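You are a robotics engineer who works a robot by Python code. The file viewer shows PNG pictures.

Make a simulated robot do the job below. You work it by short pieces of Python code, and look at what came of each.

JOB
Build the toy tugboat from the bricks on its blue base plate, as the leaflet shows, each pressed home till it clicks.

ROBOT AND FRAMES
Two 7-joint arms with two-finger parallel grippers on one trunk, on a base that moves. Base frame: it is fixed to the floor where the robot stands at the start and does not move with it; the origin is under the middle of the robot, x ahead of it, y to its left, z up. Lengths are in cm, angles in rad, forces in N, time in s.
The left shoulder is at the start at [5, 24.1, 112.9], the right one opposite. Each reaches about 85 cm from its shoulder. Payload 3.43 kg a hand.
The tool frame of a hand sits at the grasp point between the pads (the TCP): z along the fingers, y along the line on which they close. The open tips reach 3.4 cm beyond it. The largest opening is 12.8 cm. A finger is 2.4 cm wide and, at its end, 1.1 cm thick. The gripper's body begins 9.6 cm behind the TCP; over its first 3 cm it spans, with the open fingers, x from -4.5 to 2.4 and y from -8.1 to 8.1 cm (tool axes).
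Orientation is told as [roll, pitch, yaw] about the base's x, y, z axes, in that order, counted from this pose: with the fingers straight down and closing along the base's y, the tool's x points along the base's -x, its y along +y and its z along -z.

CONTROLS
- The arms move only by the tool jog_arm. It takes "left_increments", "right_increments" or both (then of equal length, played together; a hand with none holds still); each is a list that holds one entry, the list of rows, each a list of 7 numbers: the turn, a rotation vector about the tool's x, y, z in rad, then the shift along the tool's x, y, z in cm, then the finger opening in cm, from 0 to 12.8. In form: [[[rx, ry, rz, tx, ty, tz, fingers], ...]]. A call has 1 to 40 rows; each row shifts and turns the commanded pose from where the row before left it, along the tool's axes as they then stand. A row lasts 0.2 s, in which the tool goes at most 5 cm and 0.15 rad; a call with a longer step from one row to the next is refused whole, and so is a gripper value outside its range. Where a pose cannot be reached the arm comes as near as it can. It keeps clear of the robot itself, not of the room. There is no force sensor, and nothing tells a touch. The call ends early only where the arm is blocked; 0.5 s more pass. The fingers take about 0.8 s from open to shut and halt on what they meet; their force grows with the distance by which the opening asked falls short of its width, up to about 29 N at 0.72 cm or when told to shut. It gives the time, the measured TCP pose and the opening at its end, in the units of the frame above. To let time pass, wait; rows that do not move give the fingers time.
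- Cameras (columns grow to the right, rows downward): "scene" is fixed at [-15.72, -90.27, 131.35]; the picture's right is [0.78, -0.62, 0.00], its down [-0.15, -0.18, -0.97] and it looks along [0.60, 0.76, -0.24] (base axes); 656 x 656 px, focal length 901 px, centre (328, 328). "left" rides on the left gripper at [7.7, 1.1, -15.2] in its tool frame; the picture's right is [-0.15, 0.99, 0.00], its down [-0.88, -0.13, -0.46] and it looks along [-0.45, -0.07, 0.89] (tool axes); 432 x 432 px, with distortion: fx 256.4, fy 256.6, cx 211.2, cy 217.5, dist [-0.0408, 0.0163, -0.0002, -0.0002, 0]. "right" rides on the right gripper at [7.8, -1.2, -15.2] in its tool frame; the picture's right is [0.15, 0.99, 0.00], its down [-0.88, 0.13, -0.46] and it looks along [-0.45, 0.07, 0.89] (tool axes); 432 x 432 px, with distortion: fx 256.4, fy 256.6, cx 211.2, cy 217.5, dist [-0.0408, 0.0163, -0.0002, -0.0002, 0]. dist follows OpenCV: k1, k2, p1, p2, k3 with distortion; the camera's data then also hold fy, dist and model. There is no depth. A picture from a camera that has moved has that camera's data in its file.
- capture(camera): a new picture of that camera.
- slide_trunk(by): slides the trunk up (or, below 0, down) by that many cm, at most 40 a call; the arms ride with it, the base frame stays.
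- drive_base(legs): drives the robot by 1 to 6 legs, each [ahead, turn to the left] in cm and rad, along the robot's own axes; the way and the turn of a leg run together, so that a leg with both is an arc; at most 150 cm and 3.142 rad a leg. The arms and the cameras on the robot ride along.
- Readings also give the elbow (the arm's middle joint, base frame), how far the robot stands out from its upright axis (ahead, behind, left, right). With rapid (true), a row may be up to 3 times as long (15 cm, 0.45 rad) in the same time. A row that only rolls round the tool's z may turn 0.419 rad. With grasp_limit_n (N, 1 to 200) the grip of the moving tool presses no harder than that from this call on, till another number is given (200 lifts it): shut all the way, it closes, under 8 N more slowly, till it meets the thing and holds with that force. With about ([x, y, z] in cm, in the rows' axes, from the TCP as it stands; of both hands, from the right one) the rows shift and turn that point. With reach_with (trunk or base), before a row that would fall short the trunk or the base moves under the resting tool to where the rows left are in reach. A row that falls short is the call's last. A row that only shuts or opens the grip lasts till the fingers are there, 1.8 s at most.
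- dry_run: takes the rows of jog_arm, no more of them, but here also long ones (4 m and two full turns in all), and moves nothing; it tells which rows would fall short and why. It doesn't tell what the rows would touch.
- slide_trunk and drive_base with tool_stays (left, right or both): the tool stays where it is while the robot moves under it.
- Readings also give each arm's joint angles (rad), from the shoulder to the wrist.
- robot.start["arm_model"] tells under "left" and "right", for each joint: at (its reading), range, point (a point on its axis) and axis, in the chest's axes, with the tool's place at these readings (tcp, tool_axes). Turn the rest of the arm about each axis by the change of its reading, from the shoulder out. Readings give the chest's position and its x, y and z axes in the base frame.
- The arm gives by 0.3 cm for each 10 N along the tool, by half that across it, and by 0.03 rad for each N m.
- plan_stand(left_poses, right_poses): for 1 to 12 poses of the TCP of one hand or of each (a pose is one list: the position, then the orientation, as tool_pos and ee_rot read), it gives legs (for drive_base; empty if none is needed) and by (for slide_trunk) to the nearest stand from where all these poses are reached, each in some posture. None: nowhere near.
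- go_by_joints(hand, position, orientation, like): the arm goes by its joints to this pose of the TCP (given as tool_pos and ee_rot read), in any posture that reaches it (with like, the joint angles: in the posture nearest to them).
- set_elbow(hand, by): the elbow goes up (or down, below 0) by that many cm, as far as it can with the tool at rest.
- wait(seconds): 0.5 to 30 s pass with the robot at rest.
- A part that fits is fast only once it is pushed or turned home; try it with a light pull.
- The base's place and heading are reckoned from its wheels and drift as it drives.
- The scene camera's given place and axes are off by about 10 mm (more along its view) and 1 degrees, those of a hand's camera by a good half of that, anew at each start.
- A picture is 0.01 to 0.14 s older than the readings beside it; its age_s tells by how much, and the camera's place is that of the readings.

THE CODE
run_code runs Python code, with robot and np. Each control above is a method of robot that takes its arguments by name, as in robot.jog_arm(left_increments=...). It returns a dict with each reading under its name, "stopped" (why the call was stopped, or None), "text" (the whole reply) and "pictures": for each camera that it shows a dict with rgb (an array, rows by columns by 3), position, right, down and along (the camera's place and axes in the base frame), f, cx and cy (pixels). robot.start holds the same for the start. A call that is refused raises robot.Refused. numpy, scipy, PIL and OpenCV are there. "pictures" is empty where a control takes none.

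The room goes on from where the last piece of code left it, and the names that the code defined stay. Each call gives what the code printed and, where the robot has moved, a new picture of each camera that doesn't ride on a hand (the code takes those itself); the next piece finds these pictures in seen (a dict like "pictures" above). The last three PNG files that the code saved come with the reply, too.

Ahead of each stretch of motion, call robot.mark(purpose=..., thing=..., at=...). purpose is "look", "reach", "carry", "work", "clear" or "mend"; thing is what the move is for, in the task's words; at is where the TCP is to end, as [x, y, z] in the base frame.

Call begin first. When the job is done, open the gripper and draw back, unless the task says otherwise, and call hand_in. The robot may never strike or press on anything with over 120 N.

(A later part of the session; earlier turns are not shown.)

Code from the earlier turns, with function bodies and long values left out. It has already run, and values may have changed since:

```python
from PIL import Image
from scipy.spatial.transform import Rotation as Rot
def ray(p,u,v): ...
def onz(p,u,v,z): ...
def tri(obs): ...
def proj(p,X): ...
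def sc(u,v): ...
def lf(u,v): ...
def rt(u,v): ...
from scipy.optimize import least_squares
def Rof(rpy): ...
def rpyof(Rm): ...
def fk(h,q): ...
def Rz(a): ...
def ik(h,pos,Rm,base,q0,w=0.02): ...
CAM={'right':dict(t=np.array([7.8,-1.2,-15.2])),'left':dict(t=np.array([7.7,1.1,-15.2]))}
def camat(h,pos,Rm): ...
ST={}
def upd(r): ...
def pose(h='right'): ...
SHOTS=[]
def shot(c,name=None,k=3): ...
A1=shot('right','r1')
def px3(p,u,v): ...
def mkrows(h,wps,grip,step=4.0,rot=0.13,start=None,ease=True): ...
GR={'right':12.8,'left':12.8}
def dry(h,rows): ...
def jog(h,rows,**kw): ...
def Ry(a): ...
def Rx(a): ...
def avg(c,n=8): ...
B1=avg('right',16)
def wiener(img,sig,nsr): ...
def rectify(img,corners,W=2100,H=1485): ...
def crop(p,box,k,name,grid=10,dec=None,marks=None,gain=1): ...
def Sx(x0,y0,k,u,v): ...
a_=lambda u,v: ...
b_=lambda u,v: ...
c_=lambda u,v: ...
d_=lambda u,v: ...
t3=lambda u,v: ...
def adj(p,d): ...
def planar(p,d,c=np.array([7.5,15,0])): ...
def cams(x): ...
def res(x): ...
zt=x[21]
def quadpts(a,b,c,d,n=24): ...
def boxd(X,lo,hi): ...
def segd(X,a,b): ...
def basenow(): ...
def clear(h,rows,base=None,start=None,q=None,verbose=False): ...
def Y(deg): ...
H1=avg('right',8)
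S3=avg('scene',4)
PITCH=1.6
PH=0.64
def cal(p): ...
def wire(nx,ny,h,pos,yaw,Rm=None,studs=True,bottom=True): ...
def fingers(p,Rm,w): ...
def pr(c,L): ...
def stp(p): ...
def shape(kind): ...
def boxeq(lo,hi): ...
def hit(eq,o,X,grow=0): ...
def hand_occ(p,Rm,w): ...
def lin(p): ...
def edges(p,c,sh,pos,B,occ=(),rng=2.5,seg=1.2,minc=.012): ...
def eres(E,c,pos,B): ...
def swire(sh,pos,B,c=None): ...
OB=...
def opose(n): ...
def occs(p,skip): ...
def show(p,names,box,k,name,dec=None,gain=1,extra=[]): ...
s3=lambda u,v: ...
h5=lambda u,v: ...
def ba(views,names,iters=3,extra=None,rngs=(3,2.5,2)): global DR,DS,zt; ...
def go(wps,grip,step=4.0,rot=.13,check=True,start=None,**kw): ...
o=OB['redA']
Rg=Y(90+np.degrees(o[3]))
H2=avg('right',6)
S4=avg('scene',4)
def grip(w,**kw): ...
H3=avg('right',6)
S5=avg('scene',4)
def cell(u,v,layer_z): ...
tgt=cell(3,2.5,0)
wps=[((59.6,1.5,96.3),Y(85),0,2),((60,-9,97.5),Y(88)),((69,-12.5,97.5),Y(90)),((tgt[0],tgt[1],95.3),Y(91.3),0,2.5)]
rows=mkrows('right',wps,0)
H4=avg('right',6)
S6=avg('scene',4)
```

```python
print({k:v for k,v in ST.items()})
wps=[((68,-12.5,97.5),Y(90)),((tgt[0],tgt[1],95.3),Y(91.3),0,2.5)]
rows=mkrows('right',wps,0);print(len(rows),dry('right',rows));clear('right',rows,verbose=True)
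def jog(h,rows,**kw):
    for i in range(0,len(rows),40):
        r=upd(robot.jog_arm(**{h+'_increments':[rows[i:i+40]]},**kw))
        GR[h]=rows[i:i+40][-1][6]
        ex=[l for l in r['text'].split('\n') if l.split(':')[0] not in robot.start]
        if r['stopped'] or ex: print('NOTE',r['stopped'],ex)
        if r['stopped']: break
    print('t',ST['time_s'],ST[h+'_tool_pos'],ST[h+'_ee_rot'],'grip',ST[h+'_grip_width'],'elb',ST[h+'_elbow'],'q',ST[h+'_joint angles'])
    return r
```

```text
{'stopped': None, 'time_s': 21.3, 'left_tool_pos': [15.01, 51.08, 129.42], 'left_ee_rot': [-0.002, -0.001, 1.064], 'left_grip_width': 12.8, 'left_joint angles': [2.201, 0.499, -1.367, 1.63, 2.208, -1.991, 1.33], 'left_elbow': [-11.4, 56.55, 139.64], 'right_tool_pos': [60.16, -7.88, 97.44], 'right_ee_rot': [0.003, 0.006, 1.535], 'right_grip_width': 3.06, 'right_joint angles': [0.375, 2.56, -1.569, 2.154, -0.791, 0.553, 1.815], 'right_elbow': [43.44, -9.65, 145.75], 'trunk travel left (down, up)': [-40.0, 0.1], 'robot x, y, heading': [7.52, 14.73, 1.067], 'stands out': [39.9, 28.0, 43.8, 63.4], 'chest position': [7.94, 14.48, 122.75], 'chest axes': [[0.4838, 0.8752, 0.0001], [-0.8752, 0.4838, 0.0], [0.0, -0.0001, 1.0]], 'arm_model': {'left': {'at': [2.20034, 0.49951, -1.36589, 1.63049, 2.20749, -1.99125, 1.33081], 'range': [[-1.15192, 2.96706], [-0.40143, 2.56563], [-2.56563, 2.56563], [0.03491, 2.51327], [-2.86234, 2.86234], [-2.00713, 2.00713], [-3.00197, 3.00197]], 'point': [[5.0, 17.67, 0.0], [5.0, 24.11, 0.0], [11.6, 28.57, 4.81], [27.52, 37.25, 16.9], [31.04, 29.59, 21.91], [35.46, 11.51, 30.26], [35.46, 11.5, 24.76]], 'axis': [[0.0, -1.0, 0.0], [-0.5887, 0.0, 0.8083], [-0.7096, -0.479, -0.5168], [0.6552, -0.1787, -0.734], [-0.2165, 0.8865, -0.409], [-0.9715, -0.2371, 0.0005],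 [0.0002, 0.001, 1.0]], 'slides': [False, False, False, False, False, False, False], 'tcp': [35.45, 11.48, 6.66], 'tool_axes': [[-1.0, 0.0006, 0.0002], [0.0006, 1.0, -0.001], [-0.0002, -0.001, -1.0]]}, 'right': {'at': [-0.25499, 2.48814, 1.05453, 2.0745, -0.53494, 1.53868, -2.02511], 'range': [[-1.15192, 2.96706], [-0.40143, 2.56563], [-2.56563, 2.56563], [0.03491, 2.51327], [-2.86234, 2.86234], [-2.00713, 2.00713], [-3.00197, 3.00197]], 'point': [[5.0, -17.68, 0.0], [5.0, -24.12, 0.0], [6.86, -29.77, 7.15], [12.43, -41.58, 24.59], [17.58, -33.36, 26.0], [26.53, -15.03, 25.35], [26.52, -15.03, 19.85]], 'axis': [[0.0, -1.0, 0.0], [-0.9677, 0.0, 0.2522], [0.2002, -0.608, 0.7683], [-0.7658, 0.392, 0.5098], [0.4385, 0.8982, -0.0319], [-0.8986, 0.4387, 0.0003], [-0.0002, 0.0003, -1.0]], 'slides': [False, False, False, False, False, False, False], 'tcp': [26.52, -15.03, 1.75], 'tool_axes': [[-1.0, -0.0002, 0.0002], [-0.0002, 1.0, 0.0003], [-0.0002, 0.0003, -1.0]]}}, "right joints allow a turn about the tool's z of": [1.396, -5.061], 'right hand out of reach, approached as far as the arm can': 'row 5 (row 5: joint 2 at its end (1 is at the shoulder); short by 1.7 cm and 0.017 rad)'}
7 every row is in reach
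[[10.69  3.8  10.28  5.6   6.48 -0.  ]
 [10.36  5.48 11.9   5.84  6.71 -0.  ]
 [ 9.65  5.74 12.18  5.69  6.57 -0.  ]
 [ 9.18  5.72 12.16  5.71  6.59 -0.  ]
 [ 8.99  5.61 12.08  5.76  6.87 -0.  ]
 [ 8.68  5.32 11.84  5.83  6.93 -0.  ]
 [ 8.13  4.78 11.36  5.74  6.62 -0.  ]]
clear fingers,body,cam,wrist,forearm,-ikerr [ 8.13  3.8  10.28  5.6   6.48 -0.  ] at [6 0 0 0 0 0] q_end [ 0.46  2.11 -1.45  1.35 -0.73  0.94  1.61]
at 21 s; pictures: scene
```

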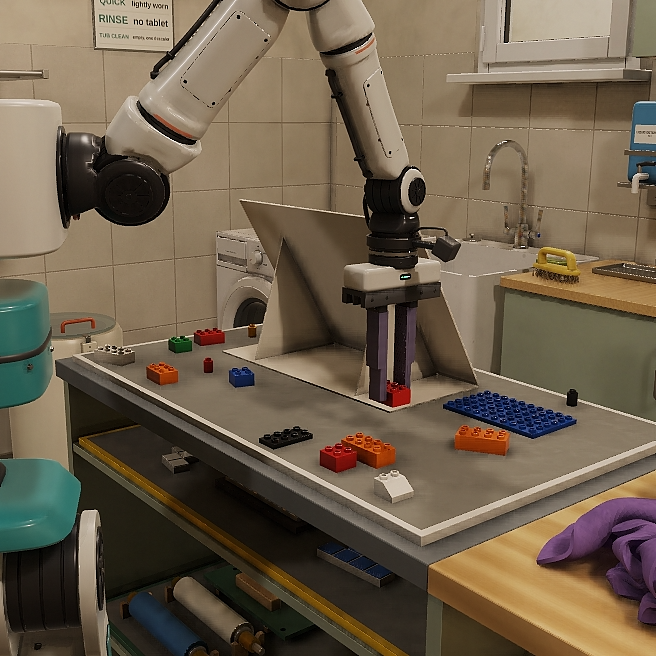

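```python
go(wps,0)
H5=avg('right',6);S6=avg('scene',4)
show(H5,['plate'],(100,50,340,270),5,'a',dec=(1,.01))
show(S6,['plate'],(435,350,585,445),9,'b',gain=1.3)
```

```text
NOTE None ["right joints allow a turn about the tool's z of: [2.443, -4.712]"]
t 23.4 [77.8, -11.83, 95.31] [0.001, -0.007, 1.589] grip 3.06 elb [52.97, -11.29, 135.8] q [0.466, 2.101, -1.464, 1.339, -0.709, 0.934, 1.585]
   err [-0.04 -0.46  0.01] [ 7.  1. -4.] mrad
at 23 s; pictures: scene, a.png, b.png
```

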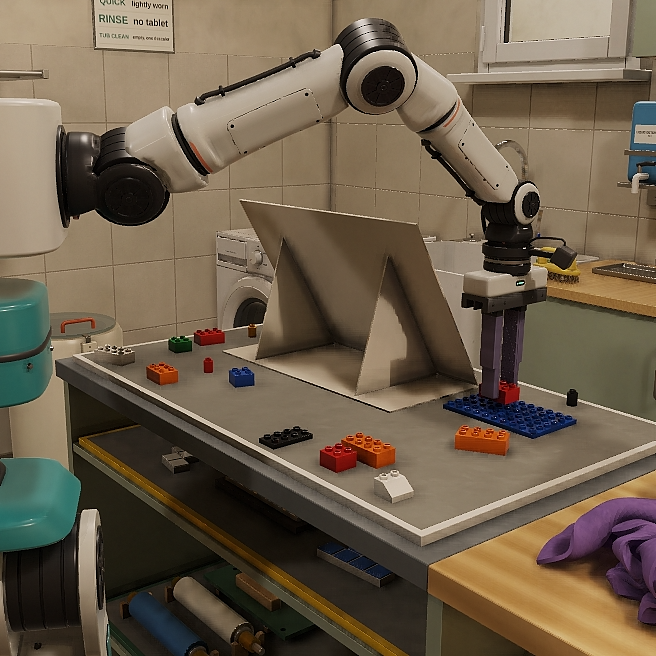

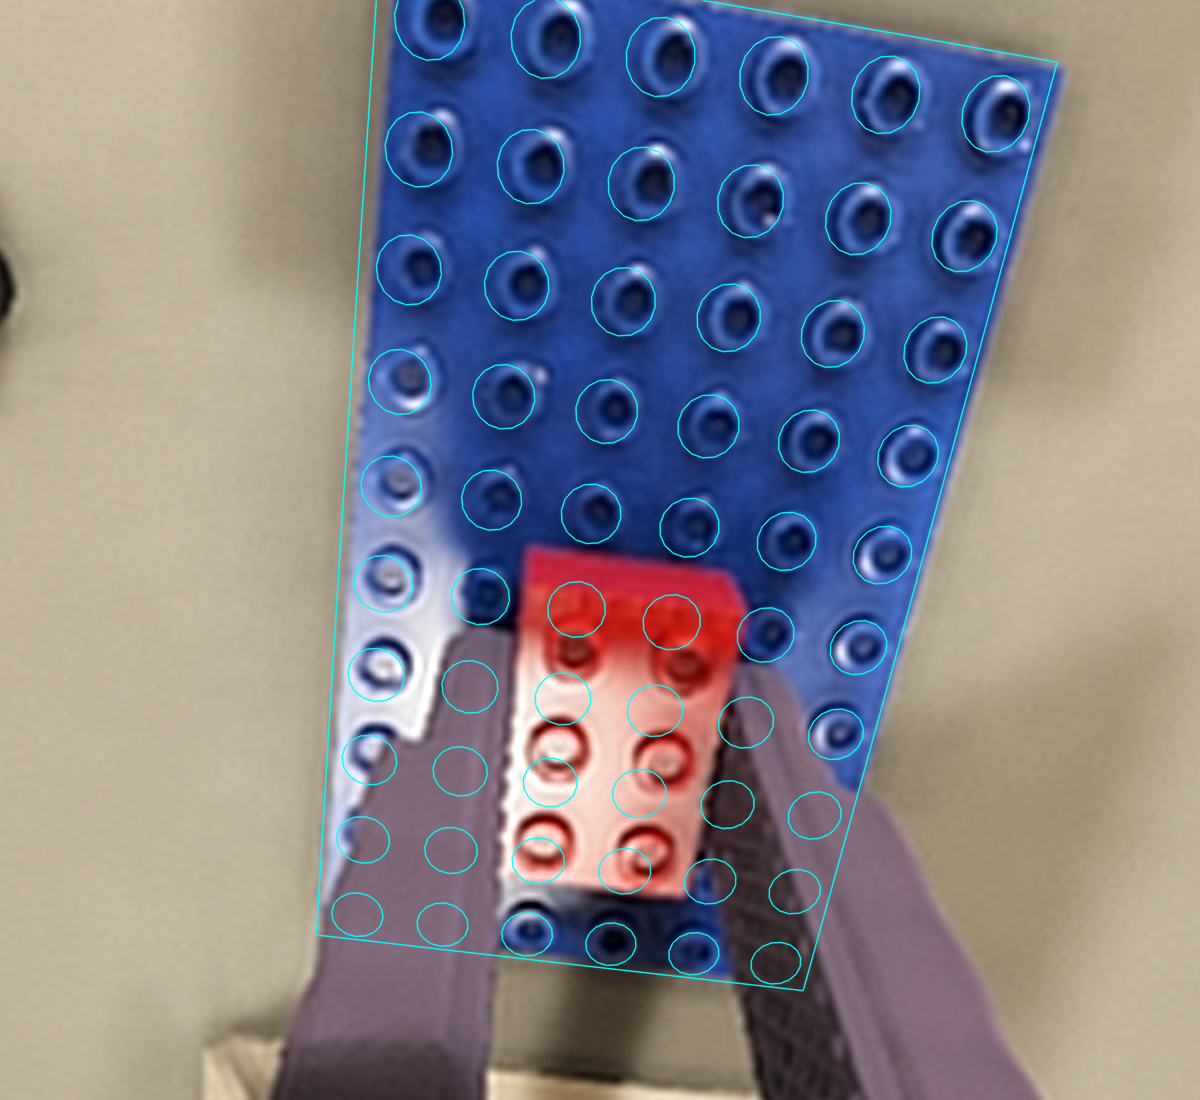

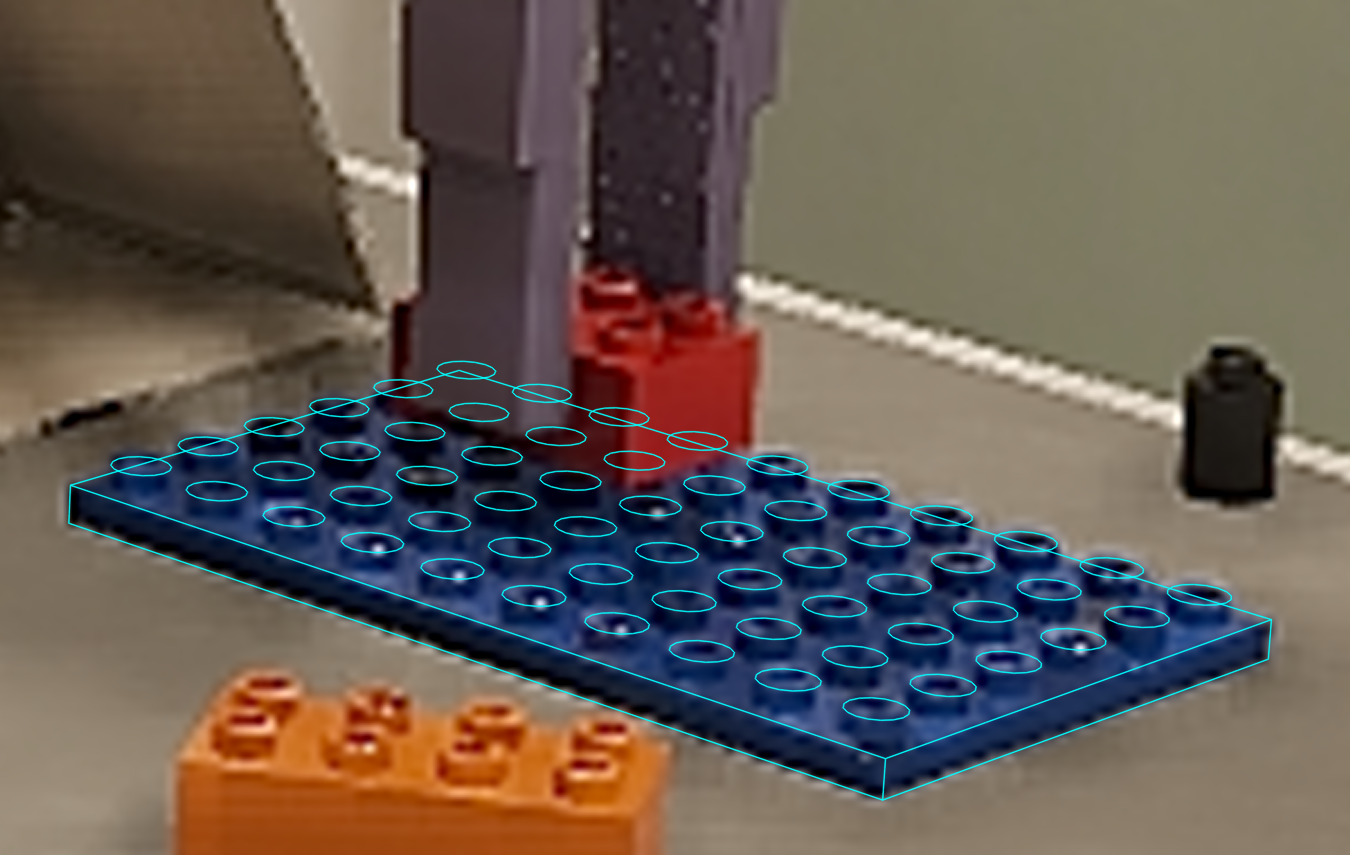

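```python
GONE={'redA'};PL=[];HELD=None
def inhand(n,p):
    pp,Rm=stp(p);pos,B=opose(n);t=Rm.T@(pos-pp);t[1]=0;return (OB[n][0],t,Rm.T@B)
HELD=inhand('redA',H3)
for p in (H3,S5,H4,H5,S6): p['gone']=set(GONE);p['held']=HELD;p['PL']=[]
_avg=avg
def avg(c,n=6):
    p=_avg(c,n);p['gone']=set(GONE);p['held']=HELD;p['PL']=list(PL);return p
def plpose(e):
    pos,B=opose('plate');return pos+B@e[1],B@Rz(e[2])
def occs(p,skip,hand=None):
    pp,Rm=hand or stp(p)
    out=hand_occ(pp,Rm,p['st']['right_grip_width'])
    for n in OB:
        if n!=skip and n not in p.get('gone',()): out.append((OB[n][0]['eq'],*opose(n),.1 if n!='plate' else -.02))
    for e in p.get('PL',[]):
        if e is not skip:
            out.append((e[0]['eq'],*plpose(e),0))
    if p.get('held') is not None and skip!='held':
        sh,t,B=p['held'];out.append((sh['eq'],pp+Rm@t,Rm@B,.25))
    return out
VIEWS=[(S3,list(OB)),(H1,['redA','blackp','plate']),(A1,['blue','or23','white','green','redr','redB']),(B1,['orB']),(H2,['redA','blackp']),(H4,['orA','orB','blackp','red22']),(H5,['plate','blackr','orB'])]
ba(VIEWS,list(OB),iters=2)
show(H5,['plate','blackr','orB'],(60,20,400,270),4,'a',dec=(1,.01))
show(H4,['orA','orB','blackp','red22','slope'],(100,0,432,290),4,'b',dec=(1,.01))
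```

```text
rms 0.8451882355453636 DS [-2.043   0.9252 -2.0393 -0.0019  0.0204 -0.0048] DR [-0.8713  0.0789 -0.2117 -0.0123 -0.0024  0.0066] zt 89.00297800092024
[[ 0.0237  0.0757 -0.0132 -0.0007  0.0003  0.0004]
 [ 0.0582  0.0226 -0.0151 -0.0005  0.0028 -0.0002]
 [ 0.0242 -0.0212  0.0043  0.0001  0.      0.0008]
 [ 0.0107  0.0644 -0.0627 -0.0004  0.0001  0.0002]
 [-0.0332 -0.087   0.0978  0.0006 -0.0006 -0.0005]
 [-0.0552  0.0041 -0.1303  0.0002 -0.0007 -0.0006]]
[ 1.8 -2.1][ 0.6 -0.9][-0. -2.][-1.2 -1.4][-2.3  2. ][-2.1  3.1][0.5 2.3][ 1.1 -1.3][-0.4 -1. ][-0.  -1.2][ 0.3 -0. ][-1.   0.3]
plate [ 77.82 -13.79] 0.6 [('s', 42, 0.15), ('r', 3, 0.07), ('r', 30, 0.19)]
redA [60.54  2.65] -5.3 [('s', 19, 0.48), ('r', 16, 0.22), ('r', 21, 0.34)]
blackp [47.31 -2.32] 1.0 [('s', 16, 0.68), ('r', 15, 0.24), ('r', 12, 0.48), ('r', 10, 0.23)]
redB [66.23 46.43] -7.3 [('s', 20, 0.23), ('r', 8, 0.26)]
green [59.22 44.92] -7.6 [('s', 17, 0.21), ('r', 15, 0.37)]
blue [56.62 21.77] -17.7 [('s', 18, 0.89), ('r', 15, 0.27)]
white [46.89 45.44] 17.1 [('s', 21, 0.47), ('r', 12, 0.28)]
orB [ 65.35 -19.87] 30.9 [('s', 25, 0.4), ('r', 14, 0.85), ('r', 8, 0.24), ('r', 22, 0.27)]
orA [ 51.56 -13.38] 1.8 [('s', 18, 0.57), ('r', 25, 0.28)]
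red22 [ 47.14 -13.01] -1.1 [('s', 18, 0.54), ('r', 17, 1.04)]
slope [ 46.79 -23.04] -1.8 [('s', 19, 0.85)]
or23 [47.89 30.99] -3.6 [('s', 20, 0.48), ('r', 14, 0.64)]
redr [55.98 30.39] 13.0 [('s', 14, 0.25), ('r', 21, 0.5)]
brown [74.96 45.34] -3.3 [('s', 14, 0.36)]
blackr [ 89.01 -16.41] -20.4 [('s', 13, 0.71), ('r', 23, 0.22)]
at 23 s; pictures: a.png, b.png
```

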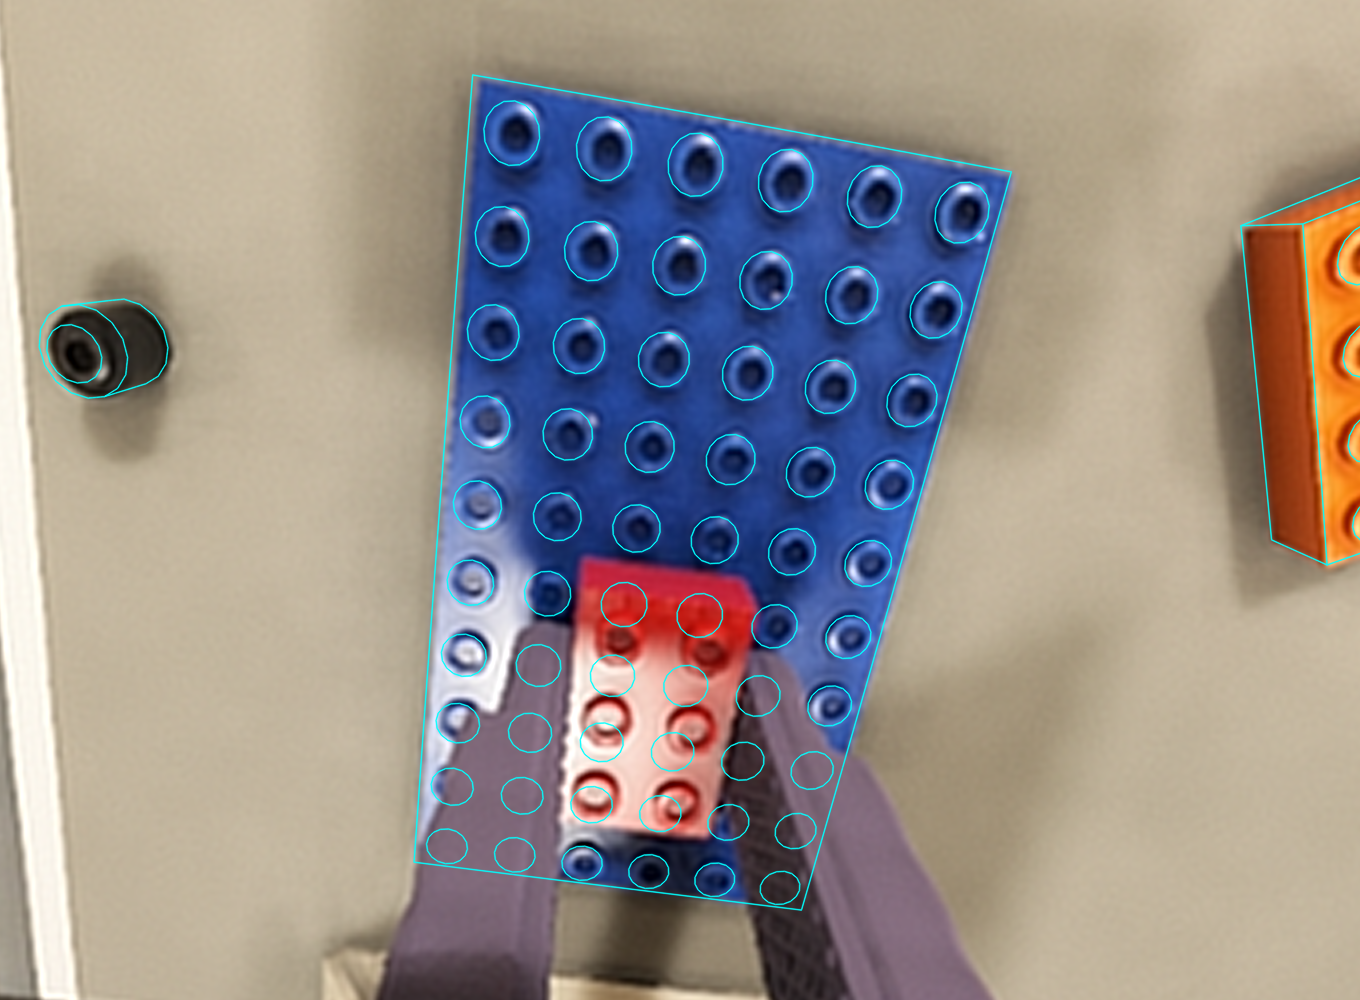

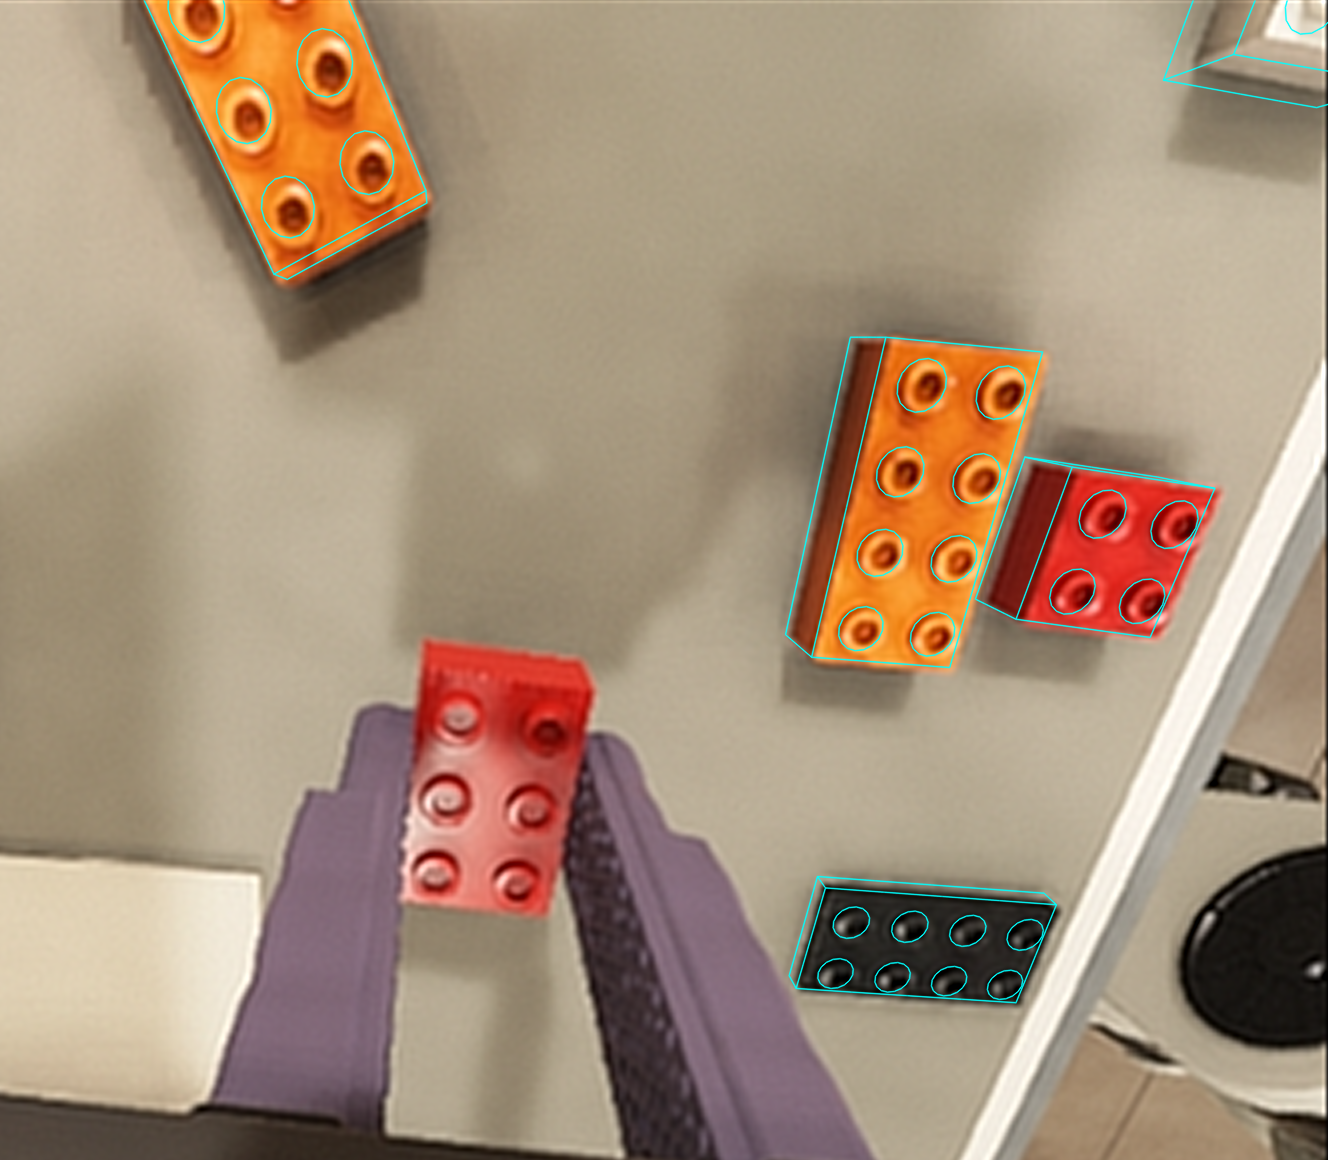

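```python
def local(u,v,lz): return np.array([(v-2.5)*PITCH,-(u-4.5)*PITCH,PH+lz])
def struct(p): return [(OB['plate'][0],*opose('plate'),'plate')]+[(e[0],*plpose(e),e) for e in p['PL']]
def relfit(H,S,loc,lyaw=0,draw=True,ws=1.,zsig=.12,tsig=.008,box=None,quiet=False):
    """pose of the held brick against the target (plate frame). H hand picture, S scene picture"""
    sh,t,Bh=H['held'];pp,Rm=stp(H);c0_=cal(H);cs=cal(S) if S is not None else None
    C0=np.stack([c0_['right'],c0_['down'],c0_['along']],1)
    def unpack(x):
        dR=Rot.from_rotvec(x[3:6]).as_matrix();piv=pp+Rm@t
        c=dict(c0_);c['position']=piv+x[:3]+dR@(c0_['position']-piv);c['right'],c['down'],c['along']=(dR@C0).T
        p2=piv+x[:3]+dR@(pp-piv);R2=dR@Rm
        return c,p2,R2,p2+R2@(t+x[6:9]),R2@Rot.from_rotvec(x[9:12]).as_matrix()@Bh
    x=np.zeros(14)
    for rng in (3.5,2.5,2,1.6):
        c,p2,R2,bp,bB=unpack(x);Hh=dict(H,held=(sh,R2.T@(bp-p2),R2.T@bB));Hh['lin']=lin(H)
        ES=[(pos,B,edges(Hh,c,s_,pos,B,occs(Hh,k,(p2,R2)),rng=rng)) for s_,pos,B,k in struct(H)]
        EH=edges(Hh,c,sh,bp,bB,occs(Hh,'held',(p2,R2))[0:1]+[(e,a,b,-.12) for e,a,b,_ in hand_occ(p2,R2,H['st']['right_grip_width'])[1:]],rng=rng,seg=.8)
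        EB=edges(S,cs,sh,bp,bB,occs(Hh,'held',(p2,R2)),rng=min(rng,2.5),seg=.8) if S is not None else []
        def f(x):
            c,p2,R2,bp,bB=unpack(x);r=[]
            for pos,B,E in ES:
                if E: r.append((eres(E,c,pos,B)+x[12]*np.array([e[3]*e[4] for e in E]))/.35)
            if EH: r.append((eres(EH,c,bp,bB)+x[13]*np.array([e[3]*e[4] for e in EH]))/.35)
            if EB: r.append(ws*eres(EB,cs,bp,bB)/.35)
            r.append(x/[.25,.25,.15,.002,.002,.012,.25,.12,zsig,tsig,tsig,.02,.2,.2])
            return np.concatenate(r)
        s=least_squares(f,x,loss='cauchy',x_scale='jac');x=s.x
    c,p2,R2,bp,bB=unpack(x);P0,B0=opose('plate')
    d=B0.T@(bp-P0)-loc;rv=Rot.from_matrix(B0.T@bB@Rz(lyaw).T).as_rotvec()
    if sh['kind']=='round': 
        zz=(B0.T@bB)[:,2];rv=np.array([-zz[1],zz[0],0])
    rms=lambda r: round(float(np.sqrt((r**2).mean())),2) if len(r) else None
    if not quiet:
        with np.printoptions(precision=3): print('offset',d,'rot deg',np.degrees(rv).round(2),'| cam',x[:3],(x[3:6]*1e3).round(1),'inhand d',x[6:9],(x[9:12]*1e3).round(1),'bias',x[12:].round(2))
        print('   edges',[(len(E),rms(eres(E,c,pos,B))) for pos,B,E in ES],'held',len(EH),rms(eres(EH,c,bp,bB)),'scene',len(EB),rms(eres(EB,cs,bp,bB)) if EB else None)
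    if draw:
        M=swire(sh,bp,bB,c)+[e[2] for e in EH]
        for pos,B,E in ES: M+=[e[2] for e in E]
        for s_,pos,B,k in struct(H)[-3:]: M+=[m for m in swire(s_,pos,B,c) if len(m)<10]
        a=crop(H,(135,100,305,270),5,None,marks=M,dec=(1,.01))
        if S is not None:
            u=proj(cs,bp+[0,0,.8])[0].round();M=swire(sh,bp,bB,cs)+[e[2] for e in EB]
            a=np.hstack([a,crop(S,(u[0]-30,u[1]-42.5,u[0]+30,u[1]+42.5),10,None,marks=M,gain=1.4)])
        Image.fromarray(a).save('fit.png')
    return dict(d=d,rv=rv,bp=bp,bB=bB,p=p2,R=R2,held=(sh,R2.T@(bp-p2),R2.T@bB),x=x,c=c)
HELD=inhand('redA',H2);H5['held']=HELD;print(HELD[1])
loc=local(3,2.5,0)
F=relfit(H5,None,loc,draw=False);F=relfit(H5,S6,loc)
```

```text
[0.01 0.   4.23]
offset [ 0.27  -0.431  1.501] rot deg [-0.16  0.08  0.45] | cam [ 0.076 -0.043  0.089] [-0.2  0.1  0.7] inhand d [-0.03  -0.202  0.028] [-3.2  2.6  1.1] bias [-0.18 -0.05]
   edges [(29, 0.24)] held 22 0.34 scene 0 None
offset [ 0.255 -0.383  1.408] rot deg [-0.16  0.01  0.27] | cam [ 0.075 -0.041  0.107] [-0.3 -0.2  0.9] inhand d [-0.076 -0.187  0.139] [-2.3  2.5  4.4] bias [-0.14  0.07]
   edges [(29, 0.22)] held 21 0.31 scene 16 0.56
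at 23 s; pictures: fit.png
```

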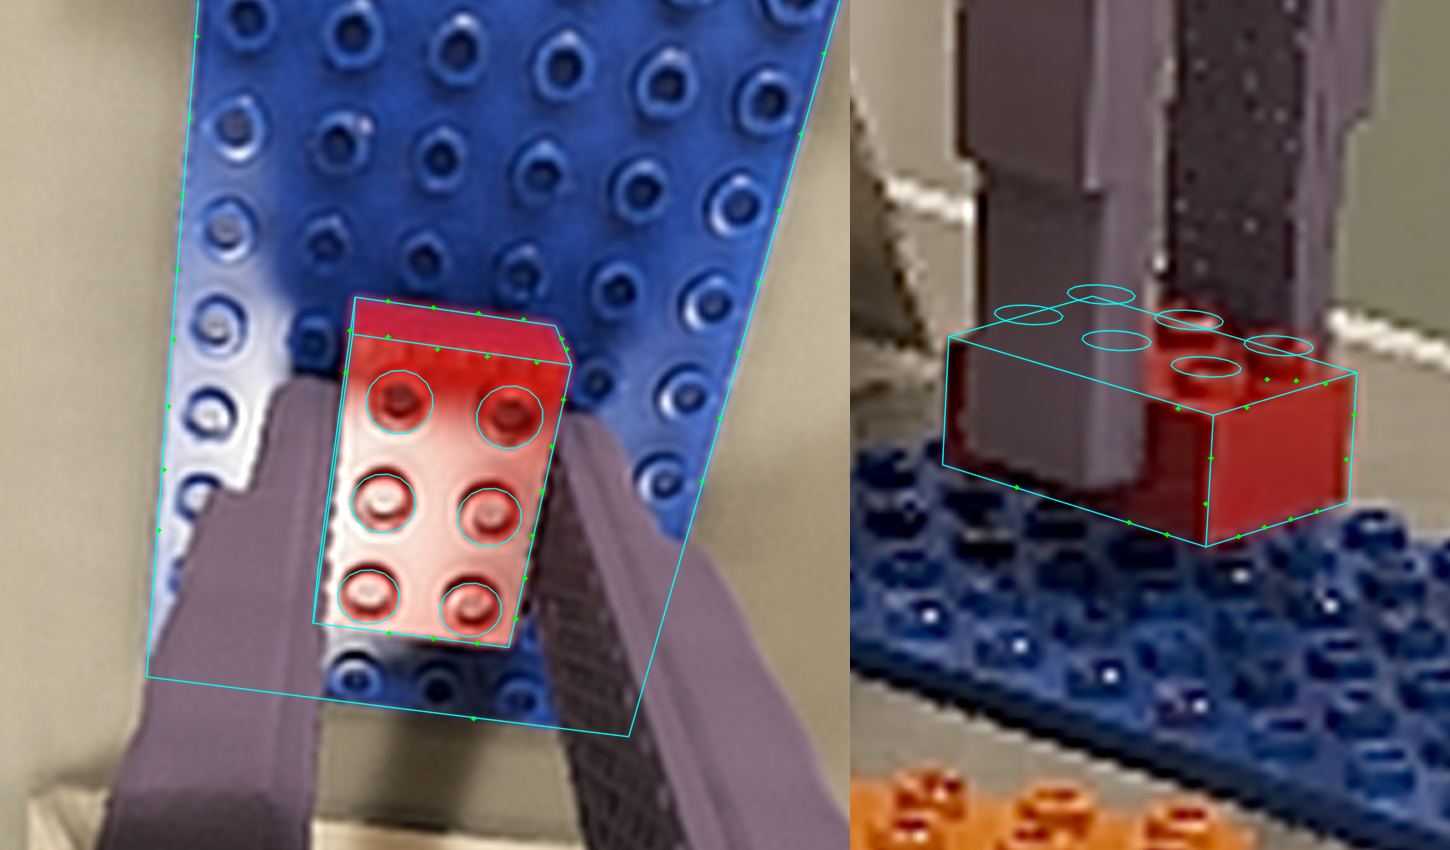

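```python
def rel(dp,rv=(0,0,0),n=2,about=None,g=None,**kw):
    """relative move in base axes; turn about the point `about` (base frame)"""
    p,Rm=pose();dp=np.array(dp,float);dR=Rot.from_rotvec(rv).as_matrix()
    if about is not None: dp=dp+(dR-np.eye(3))@(p-about)
    rows=[];RR=Rm;g0=GR['right']
    for i in range(n):
        rvl=RR.T@np.array(rv)/n;rows.append([*map(float,rvl),*map(float,RR.T@dp/n),g0 if g is None else g]);RR=RR@Rot.from_rotvec(rvl).as_matrix()
    r=jog('right',rows,**kw);p2,R2=pose()
    print('   moved',(p2-p).round(2),'asked',dp.round(2),'turned',(Rot.from_matrix(R2@Rm.T).as_rotvec()*1e3).round(0),'asked',(np.array(rv)*1e3).round(0))
    return r
def jog(h,rows,**kw):
    for i in range(0,len(rows),40):
        ST.pop('right hand out of reach, approached as far as the arm can',None)
        r=upd(robot.jog_arm(**{h+'_increments':[rows[i:i+40]]},**kw))
        GR[h]=rows[i:i+40][-1][6]
        ex=[l for l in r['text'].split('\n') if l.split(':')[0] not in robot.start and 'joints allow' not in l]
        if r['stopped'] or ex: print('NOTE',r['stopped'],ex);break
    print('t',ST['time_s'],ST[h+'_tool_pos'],ST[h+'_ee_rot'],'grip',ST[h+'_grip_width'],'elb',ST[h+'_elbow'],'q',ST[h+'_joint angles'])
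    return r
def look(loc,lyaw=0,**kw):
    global HELD,Hn,Sn
    Hn=avg('right',4);Sn=avg('scene',3);F=relfit(Hn,Sn,loc,lyaw,**kw);HELD=F['held'];return F
def correct(F,zto,n=2,tilt=1.):
    B0=opose('plate')[1];d=F['d']-[0,0,zto];rv=-B0@(F['rv']*[tilt,tilt,1])
    p,Rm=pose();return rel(-B0@d,rv,n=n,about=p+Rm@F['held'][1])
HELD=F['held']
correct(F,0.6)
F=look(loc,zsig=.05)
```

```text
t 24.3 [77.68, -11.42, 94.61] [0.003, -0.003, 1.589] grip 3.06 elb [53.17, -11.43, 135.45] q [0.456, 2.096, -1.464, 1.36, -0.716, 0.909, 1.602]
   moved [-0.12  0.41 -0.7 ] asked [-0.26  0.37 -0.81] turned [-4.  2.  0.] asked [ 3. -0. -5.]
offset [-0.017 -0.019  0.68 ] rot deg [-0.32  0.38  0.76] | cam [ 0.21   0.031 -0.012] [-0.2  0.1  0.7] inhand d [ 0.097  0.285 -0.09 ] [-4.3 -1.2 -8.8] bias [-0.02  0.05]
   edges [(29, 0.26)] held 25 0.67 scene 18 0.3
at 24 s; pictures: scene, fit.png
```

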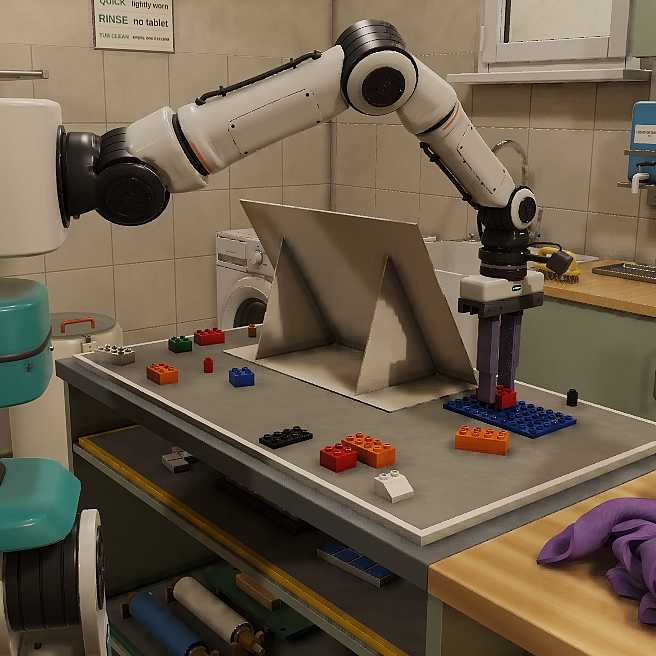

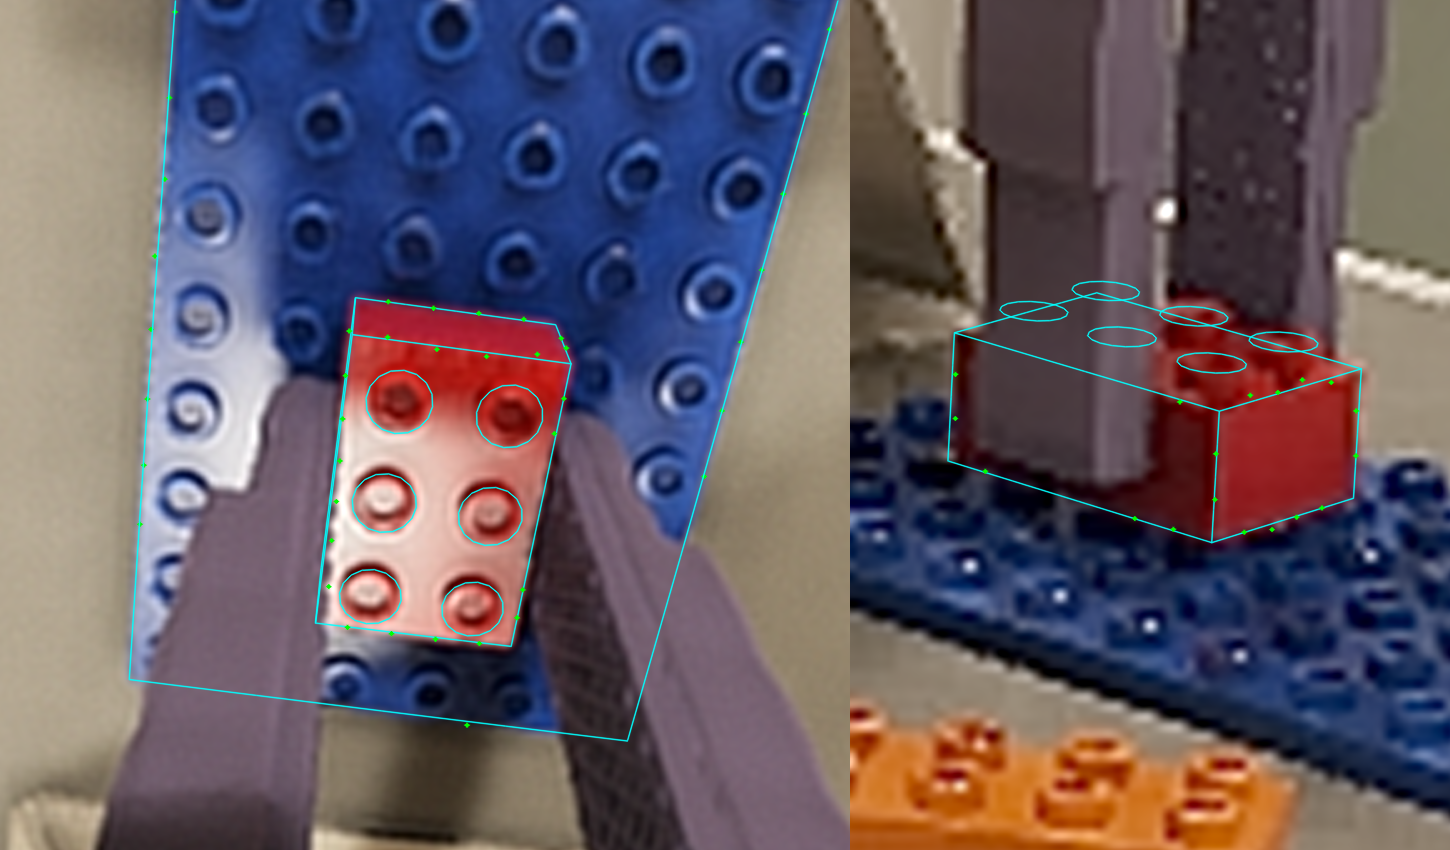

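```python
ts=[];Rs_=[]
for p in SHOTS:
    if p['cam']=='right':
        pp,Rm=stp(p);ts.append(Rm.T@(p['position']-pp));Rs_.append(Rm.T@np.stack([p['right'],p['down'],p['along']],1))
print(np.array(ts));mR=Rot.from_matrix(Rs_).mean();print(((Rot.from_matrix(Rs_)*mR.inv()).as_rotvec()*1e3).round(1))
CAM['right']['t']=np.array([7.8,-1.2,-15.2])*.5+np.mean(ts,0)*.5;CAM['right']['R']=mR.as_matrix()
def fixcam(p):
    if p['cam']!='right' or p.get('fixed'): return p
    p['st']=dict(p['st']);pp,Rm=stp(p)
    Rc=np.stack([p['right'],p['down'],p['along']],1)@CAM['right']['R'].T
    R2=Rot.from_matrix([Rm,Rc]).mean().as_matrix();p2=(pp+p['position']-Rc@CAM['right']['t'])/2
    p['st']['right_tool_pos']=p2;p['st']['right_ee_rot']=rpyof(R2)
    c=camat('right',p2,R2)
    for k in('position','right','down','along'): p[k]=c[k]
    p['fixed']=True;return p
for p in SHOTS: fixcam(p)
def avg(c,n=6):
    p=_avg(c,n);p['gone']=set(GONE);p['held']=HELD;p['PL']=list(PL);return fixcam(p)
F=relfit(Hn,Sn,loc,draw=False);HELD=F['held'];print(HELD[1])
robot.mark(purpose='work',thing='red 2x3 brick',at=list(pose()[0]-[0,0,.7]))
rel((0.02,0.02,-1.0),(0,0,-.006),n=4)
F=look(loc,zsig=.1)
```

```text
[[  7.98  -1.21 -15.3 ]
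 [  7.62  -1.08 -15.23]
 [  7.62  -1.08 -15.23]
 [  7.94  -1.05 -15.17]
 [  7.89  -1.19 -15.17]
 [  7.85  -1.12 -15.12]
 [  7.79  -1.1  -15.35]
 [  7.7   -1.25 -15.1 ]
 [  7.82  -0.95 -15.22]]
[[-0.1  0.7 -1.1]
 [ 2.  -0.1 -1.2]
 [ 2.  -0.1 -1.2]
 [-2.9 -1.2  0.1]
 [-0.4  1.3  1.2]
 [ 1.4  1.5 -1. ]
 [-2.5 -1.7  1.9]
 [-0.7  0.3  0.4]
 [ 1.3 -0.9  1.1]]
offset [ 0.006 -0.011  0.675] rot deg [-0.31  0.21  0.52] | cam [ 0.126  0.03  -0.003] [-0.2 -0.   0. ] inhand d [ 0.088  0.092 -0.069] [-2.  -0.9 -5.7] bias [-0.02  0.11]
   edges [(30, 0.26)] held 22 0.36 scene 16 0.28
[ 0.02 -0.1   4.3 ]
t 25.2 [77.69, -11.29, 94.19] [-0.002, -0.004, 1.581] grip 3.06 elb [53.44, -11.36, 135.18] q [0.454, 2.084, -1.471, 1.351, -0.71, 0.897, 1.606]
   moved [ 0.01  0.13 -0.42] asked [ 0.02  0.02 -1.  ] turned [ 1. -5. -8.] asked [ 0.  0. -6.]
offset [ 0.01  -0.008  0.375] rot deg [ 0.49 -0.14 -0.52] | cam [ 0.108 -0.034  0.06 ] [-0.1 -0.3 -9.5] inhand d [ 0.009  0.003 -0.032] [  0.6 -13.8   1.1] bias [-0.04 -0.01]
   edges [(30, 0.22)] held 22 0.23 scene 17 0.69
at 25 s; pictures: scene, fit.png
```

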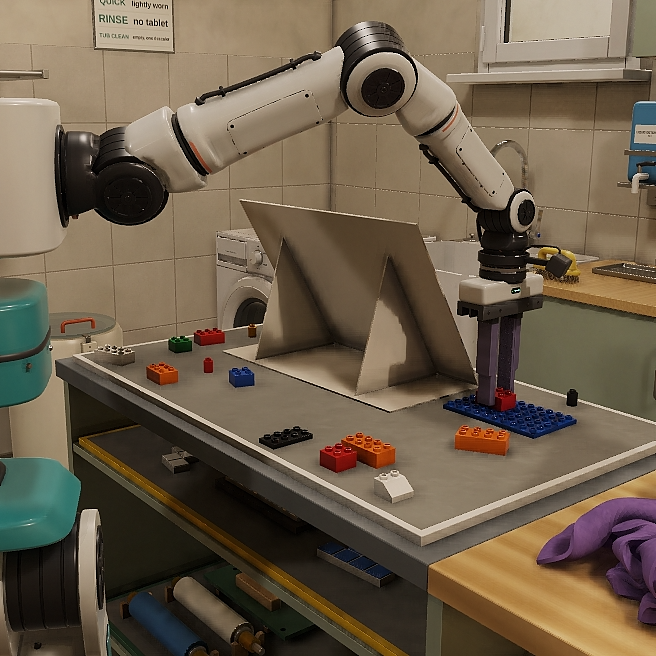

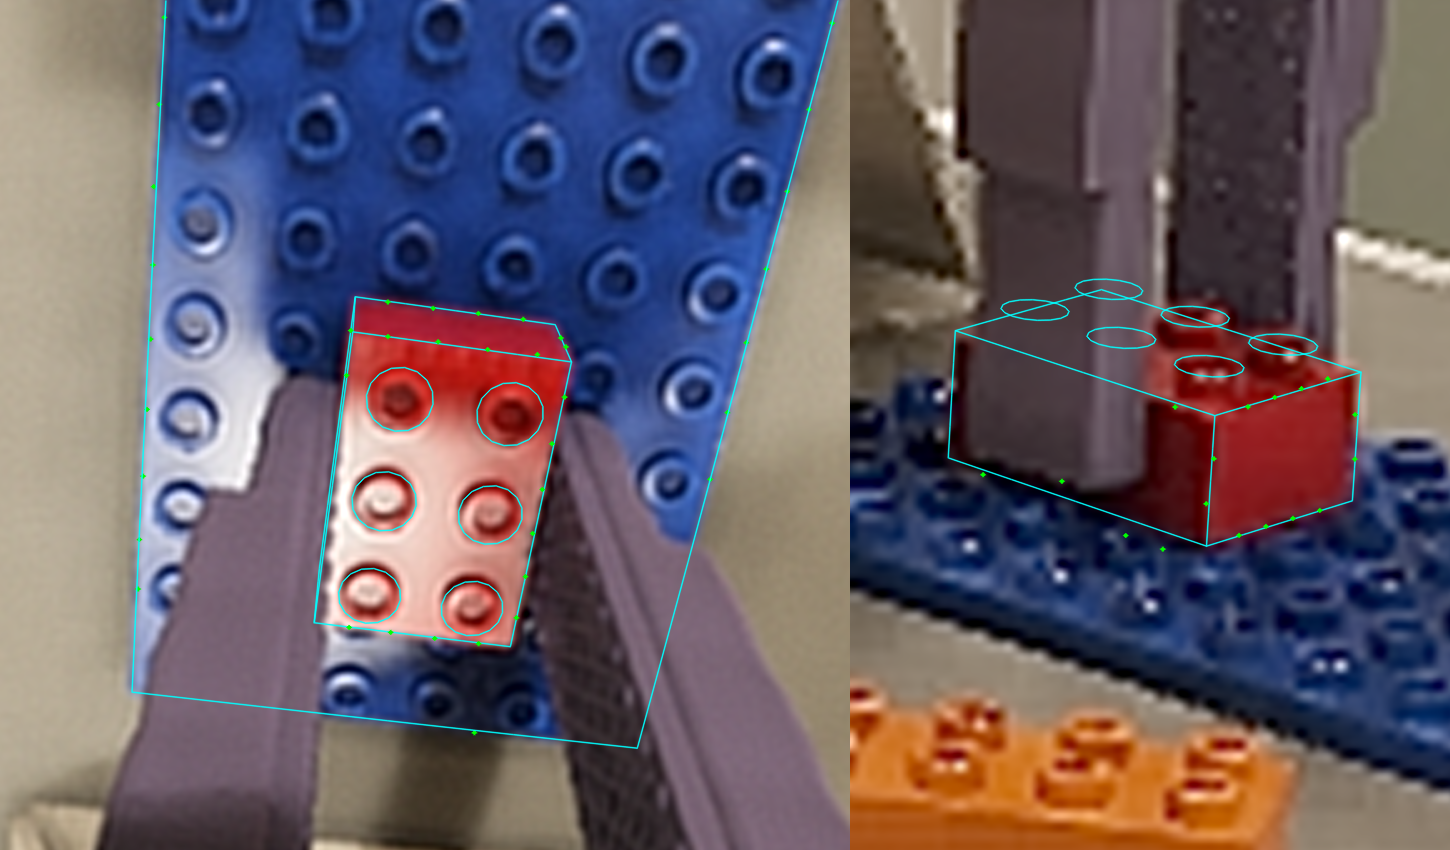

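```python
def fitobj(n,pics,upd_=False,rngs=(3,2,1.6)):
    x=np.array(OB[n][1:],float);x0=x.copy()
    for rng in rngs:
        ED=[(cal(p),edges(p,cal(p),OB[n][0],np.array([x[0],x[1],zt]),Rz(x[2]),occs(p,n),rng=rng)) for p in pics]
        s=least_squares(lambda x:np.concatenate([eres(E,c,np.array([x[0],x[1],zt]),Rz(x[2]))/.35 for c,E in ED]+[(x-x0)/[1,1,.2]]),x,loss='cauchy',x_scale='jac');x=s.x
    print(n,x[:2].round(3),np.degrees(x[2]).round(2),[(len(E),round(float(np.sqrt((eres(E,c,np.array([x[0],x[1],zt]),Rz(x[2]))**2).mean())),2)) for c,E in ED if E])
    if upd_: OB[n][1:]=list(x)
    return x
for p in (S3,S6,Sn): fitobj('plate',[p])
a=crop(S6,(435,375,585,445),9,None,gain=1.4);b=crop(Sn,(435,375,585,445),9,None,gain=1.4)
Image.fromarray(np.vstack([a,b])).save('a.png')
```

```text
plate [ 77.81 -13.81] 0.61 [(42, 0.14)]
plate [ 77.81 -13.82] 0.61 [(42, 0.16)]
plate [ 77.85 -13.79] 0.94 [(42, 0.14)]
at 25 s; pictures: a.png
```

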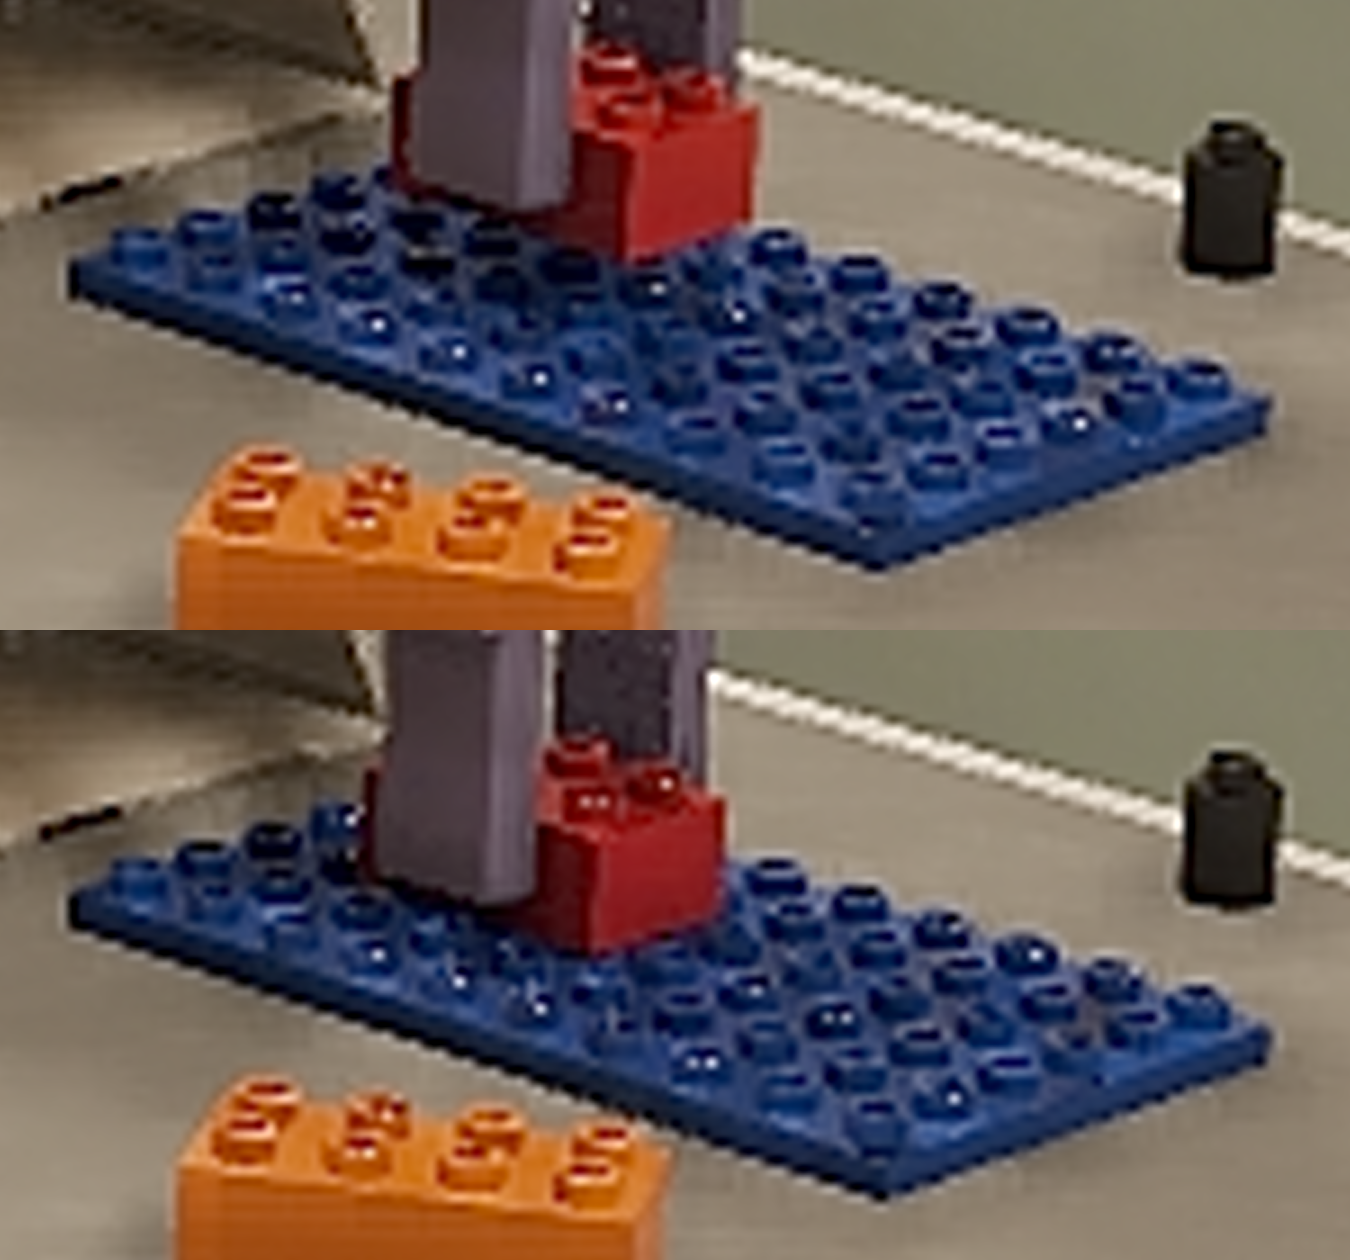

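```python
fitobj('plate',[Sn],True)
rel((0,0,-0.65),n=3)
F=look(loc,zsig=.15)
fitobj('plate',[Sn]);
```

```text
plate [ 77.85 -13.79] 0.94 [(42, 0.14)]
t 26.0 [77.71, -11.32, 93.94] [-0.001, -0.004, 1.581] grip 3.06 elb [53.34, -11.33, 134.97] q [0.454, 2.075, -1.475, 1.346, -0.709, 0.895, 1.604]
   moved [ 0.02 -0.03 -0.25] asked [ 0.    0.   -0.65] turned [-0.  1.  0.] asked [0. 0. 0.]
offset [ 0.009 -0.     0.06 ] rot deg [ 0.76 -0.03 -0.55] | cam [ 0.076 -0.01   0.076] [-0.  -0.3 -3.6] inhand d [-0.007 -0.001 -0.013] [-0.1 -4.6  0.7] bias [-0.04  0.01]
   edges [(30, 0.17)] held 22 0.2 scene 18 0.66
plate [ 77.85 -13.79] 0.93 [(42, 0.14)]
at 26 s; pictures: scene, fit.png
```

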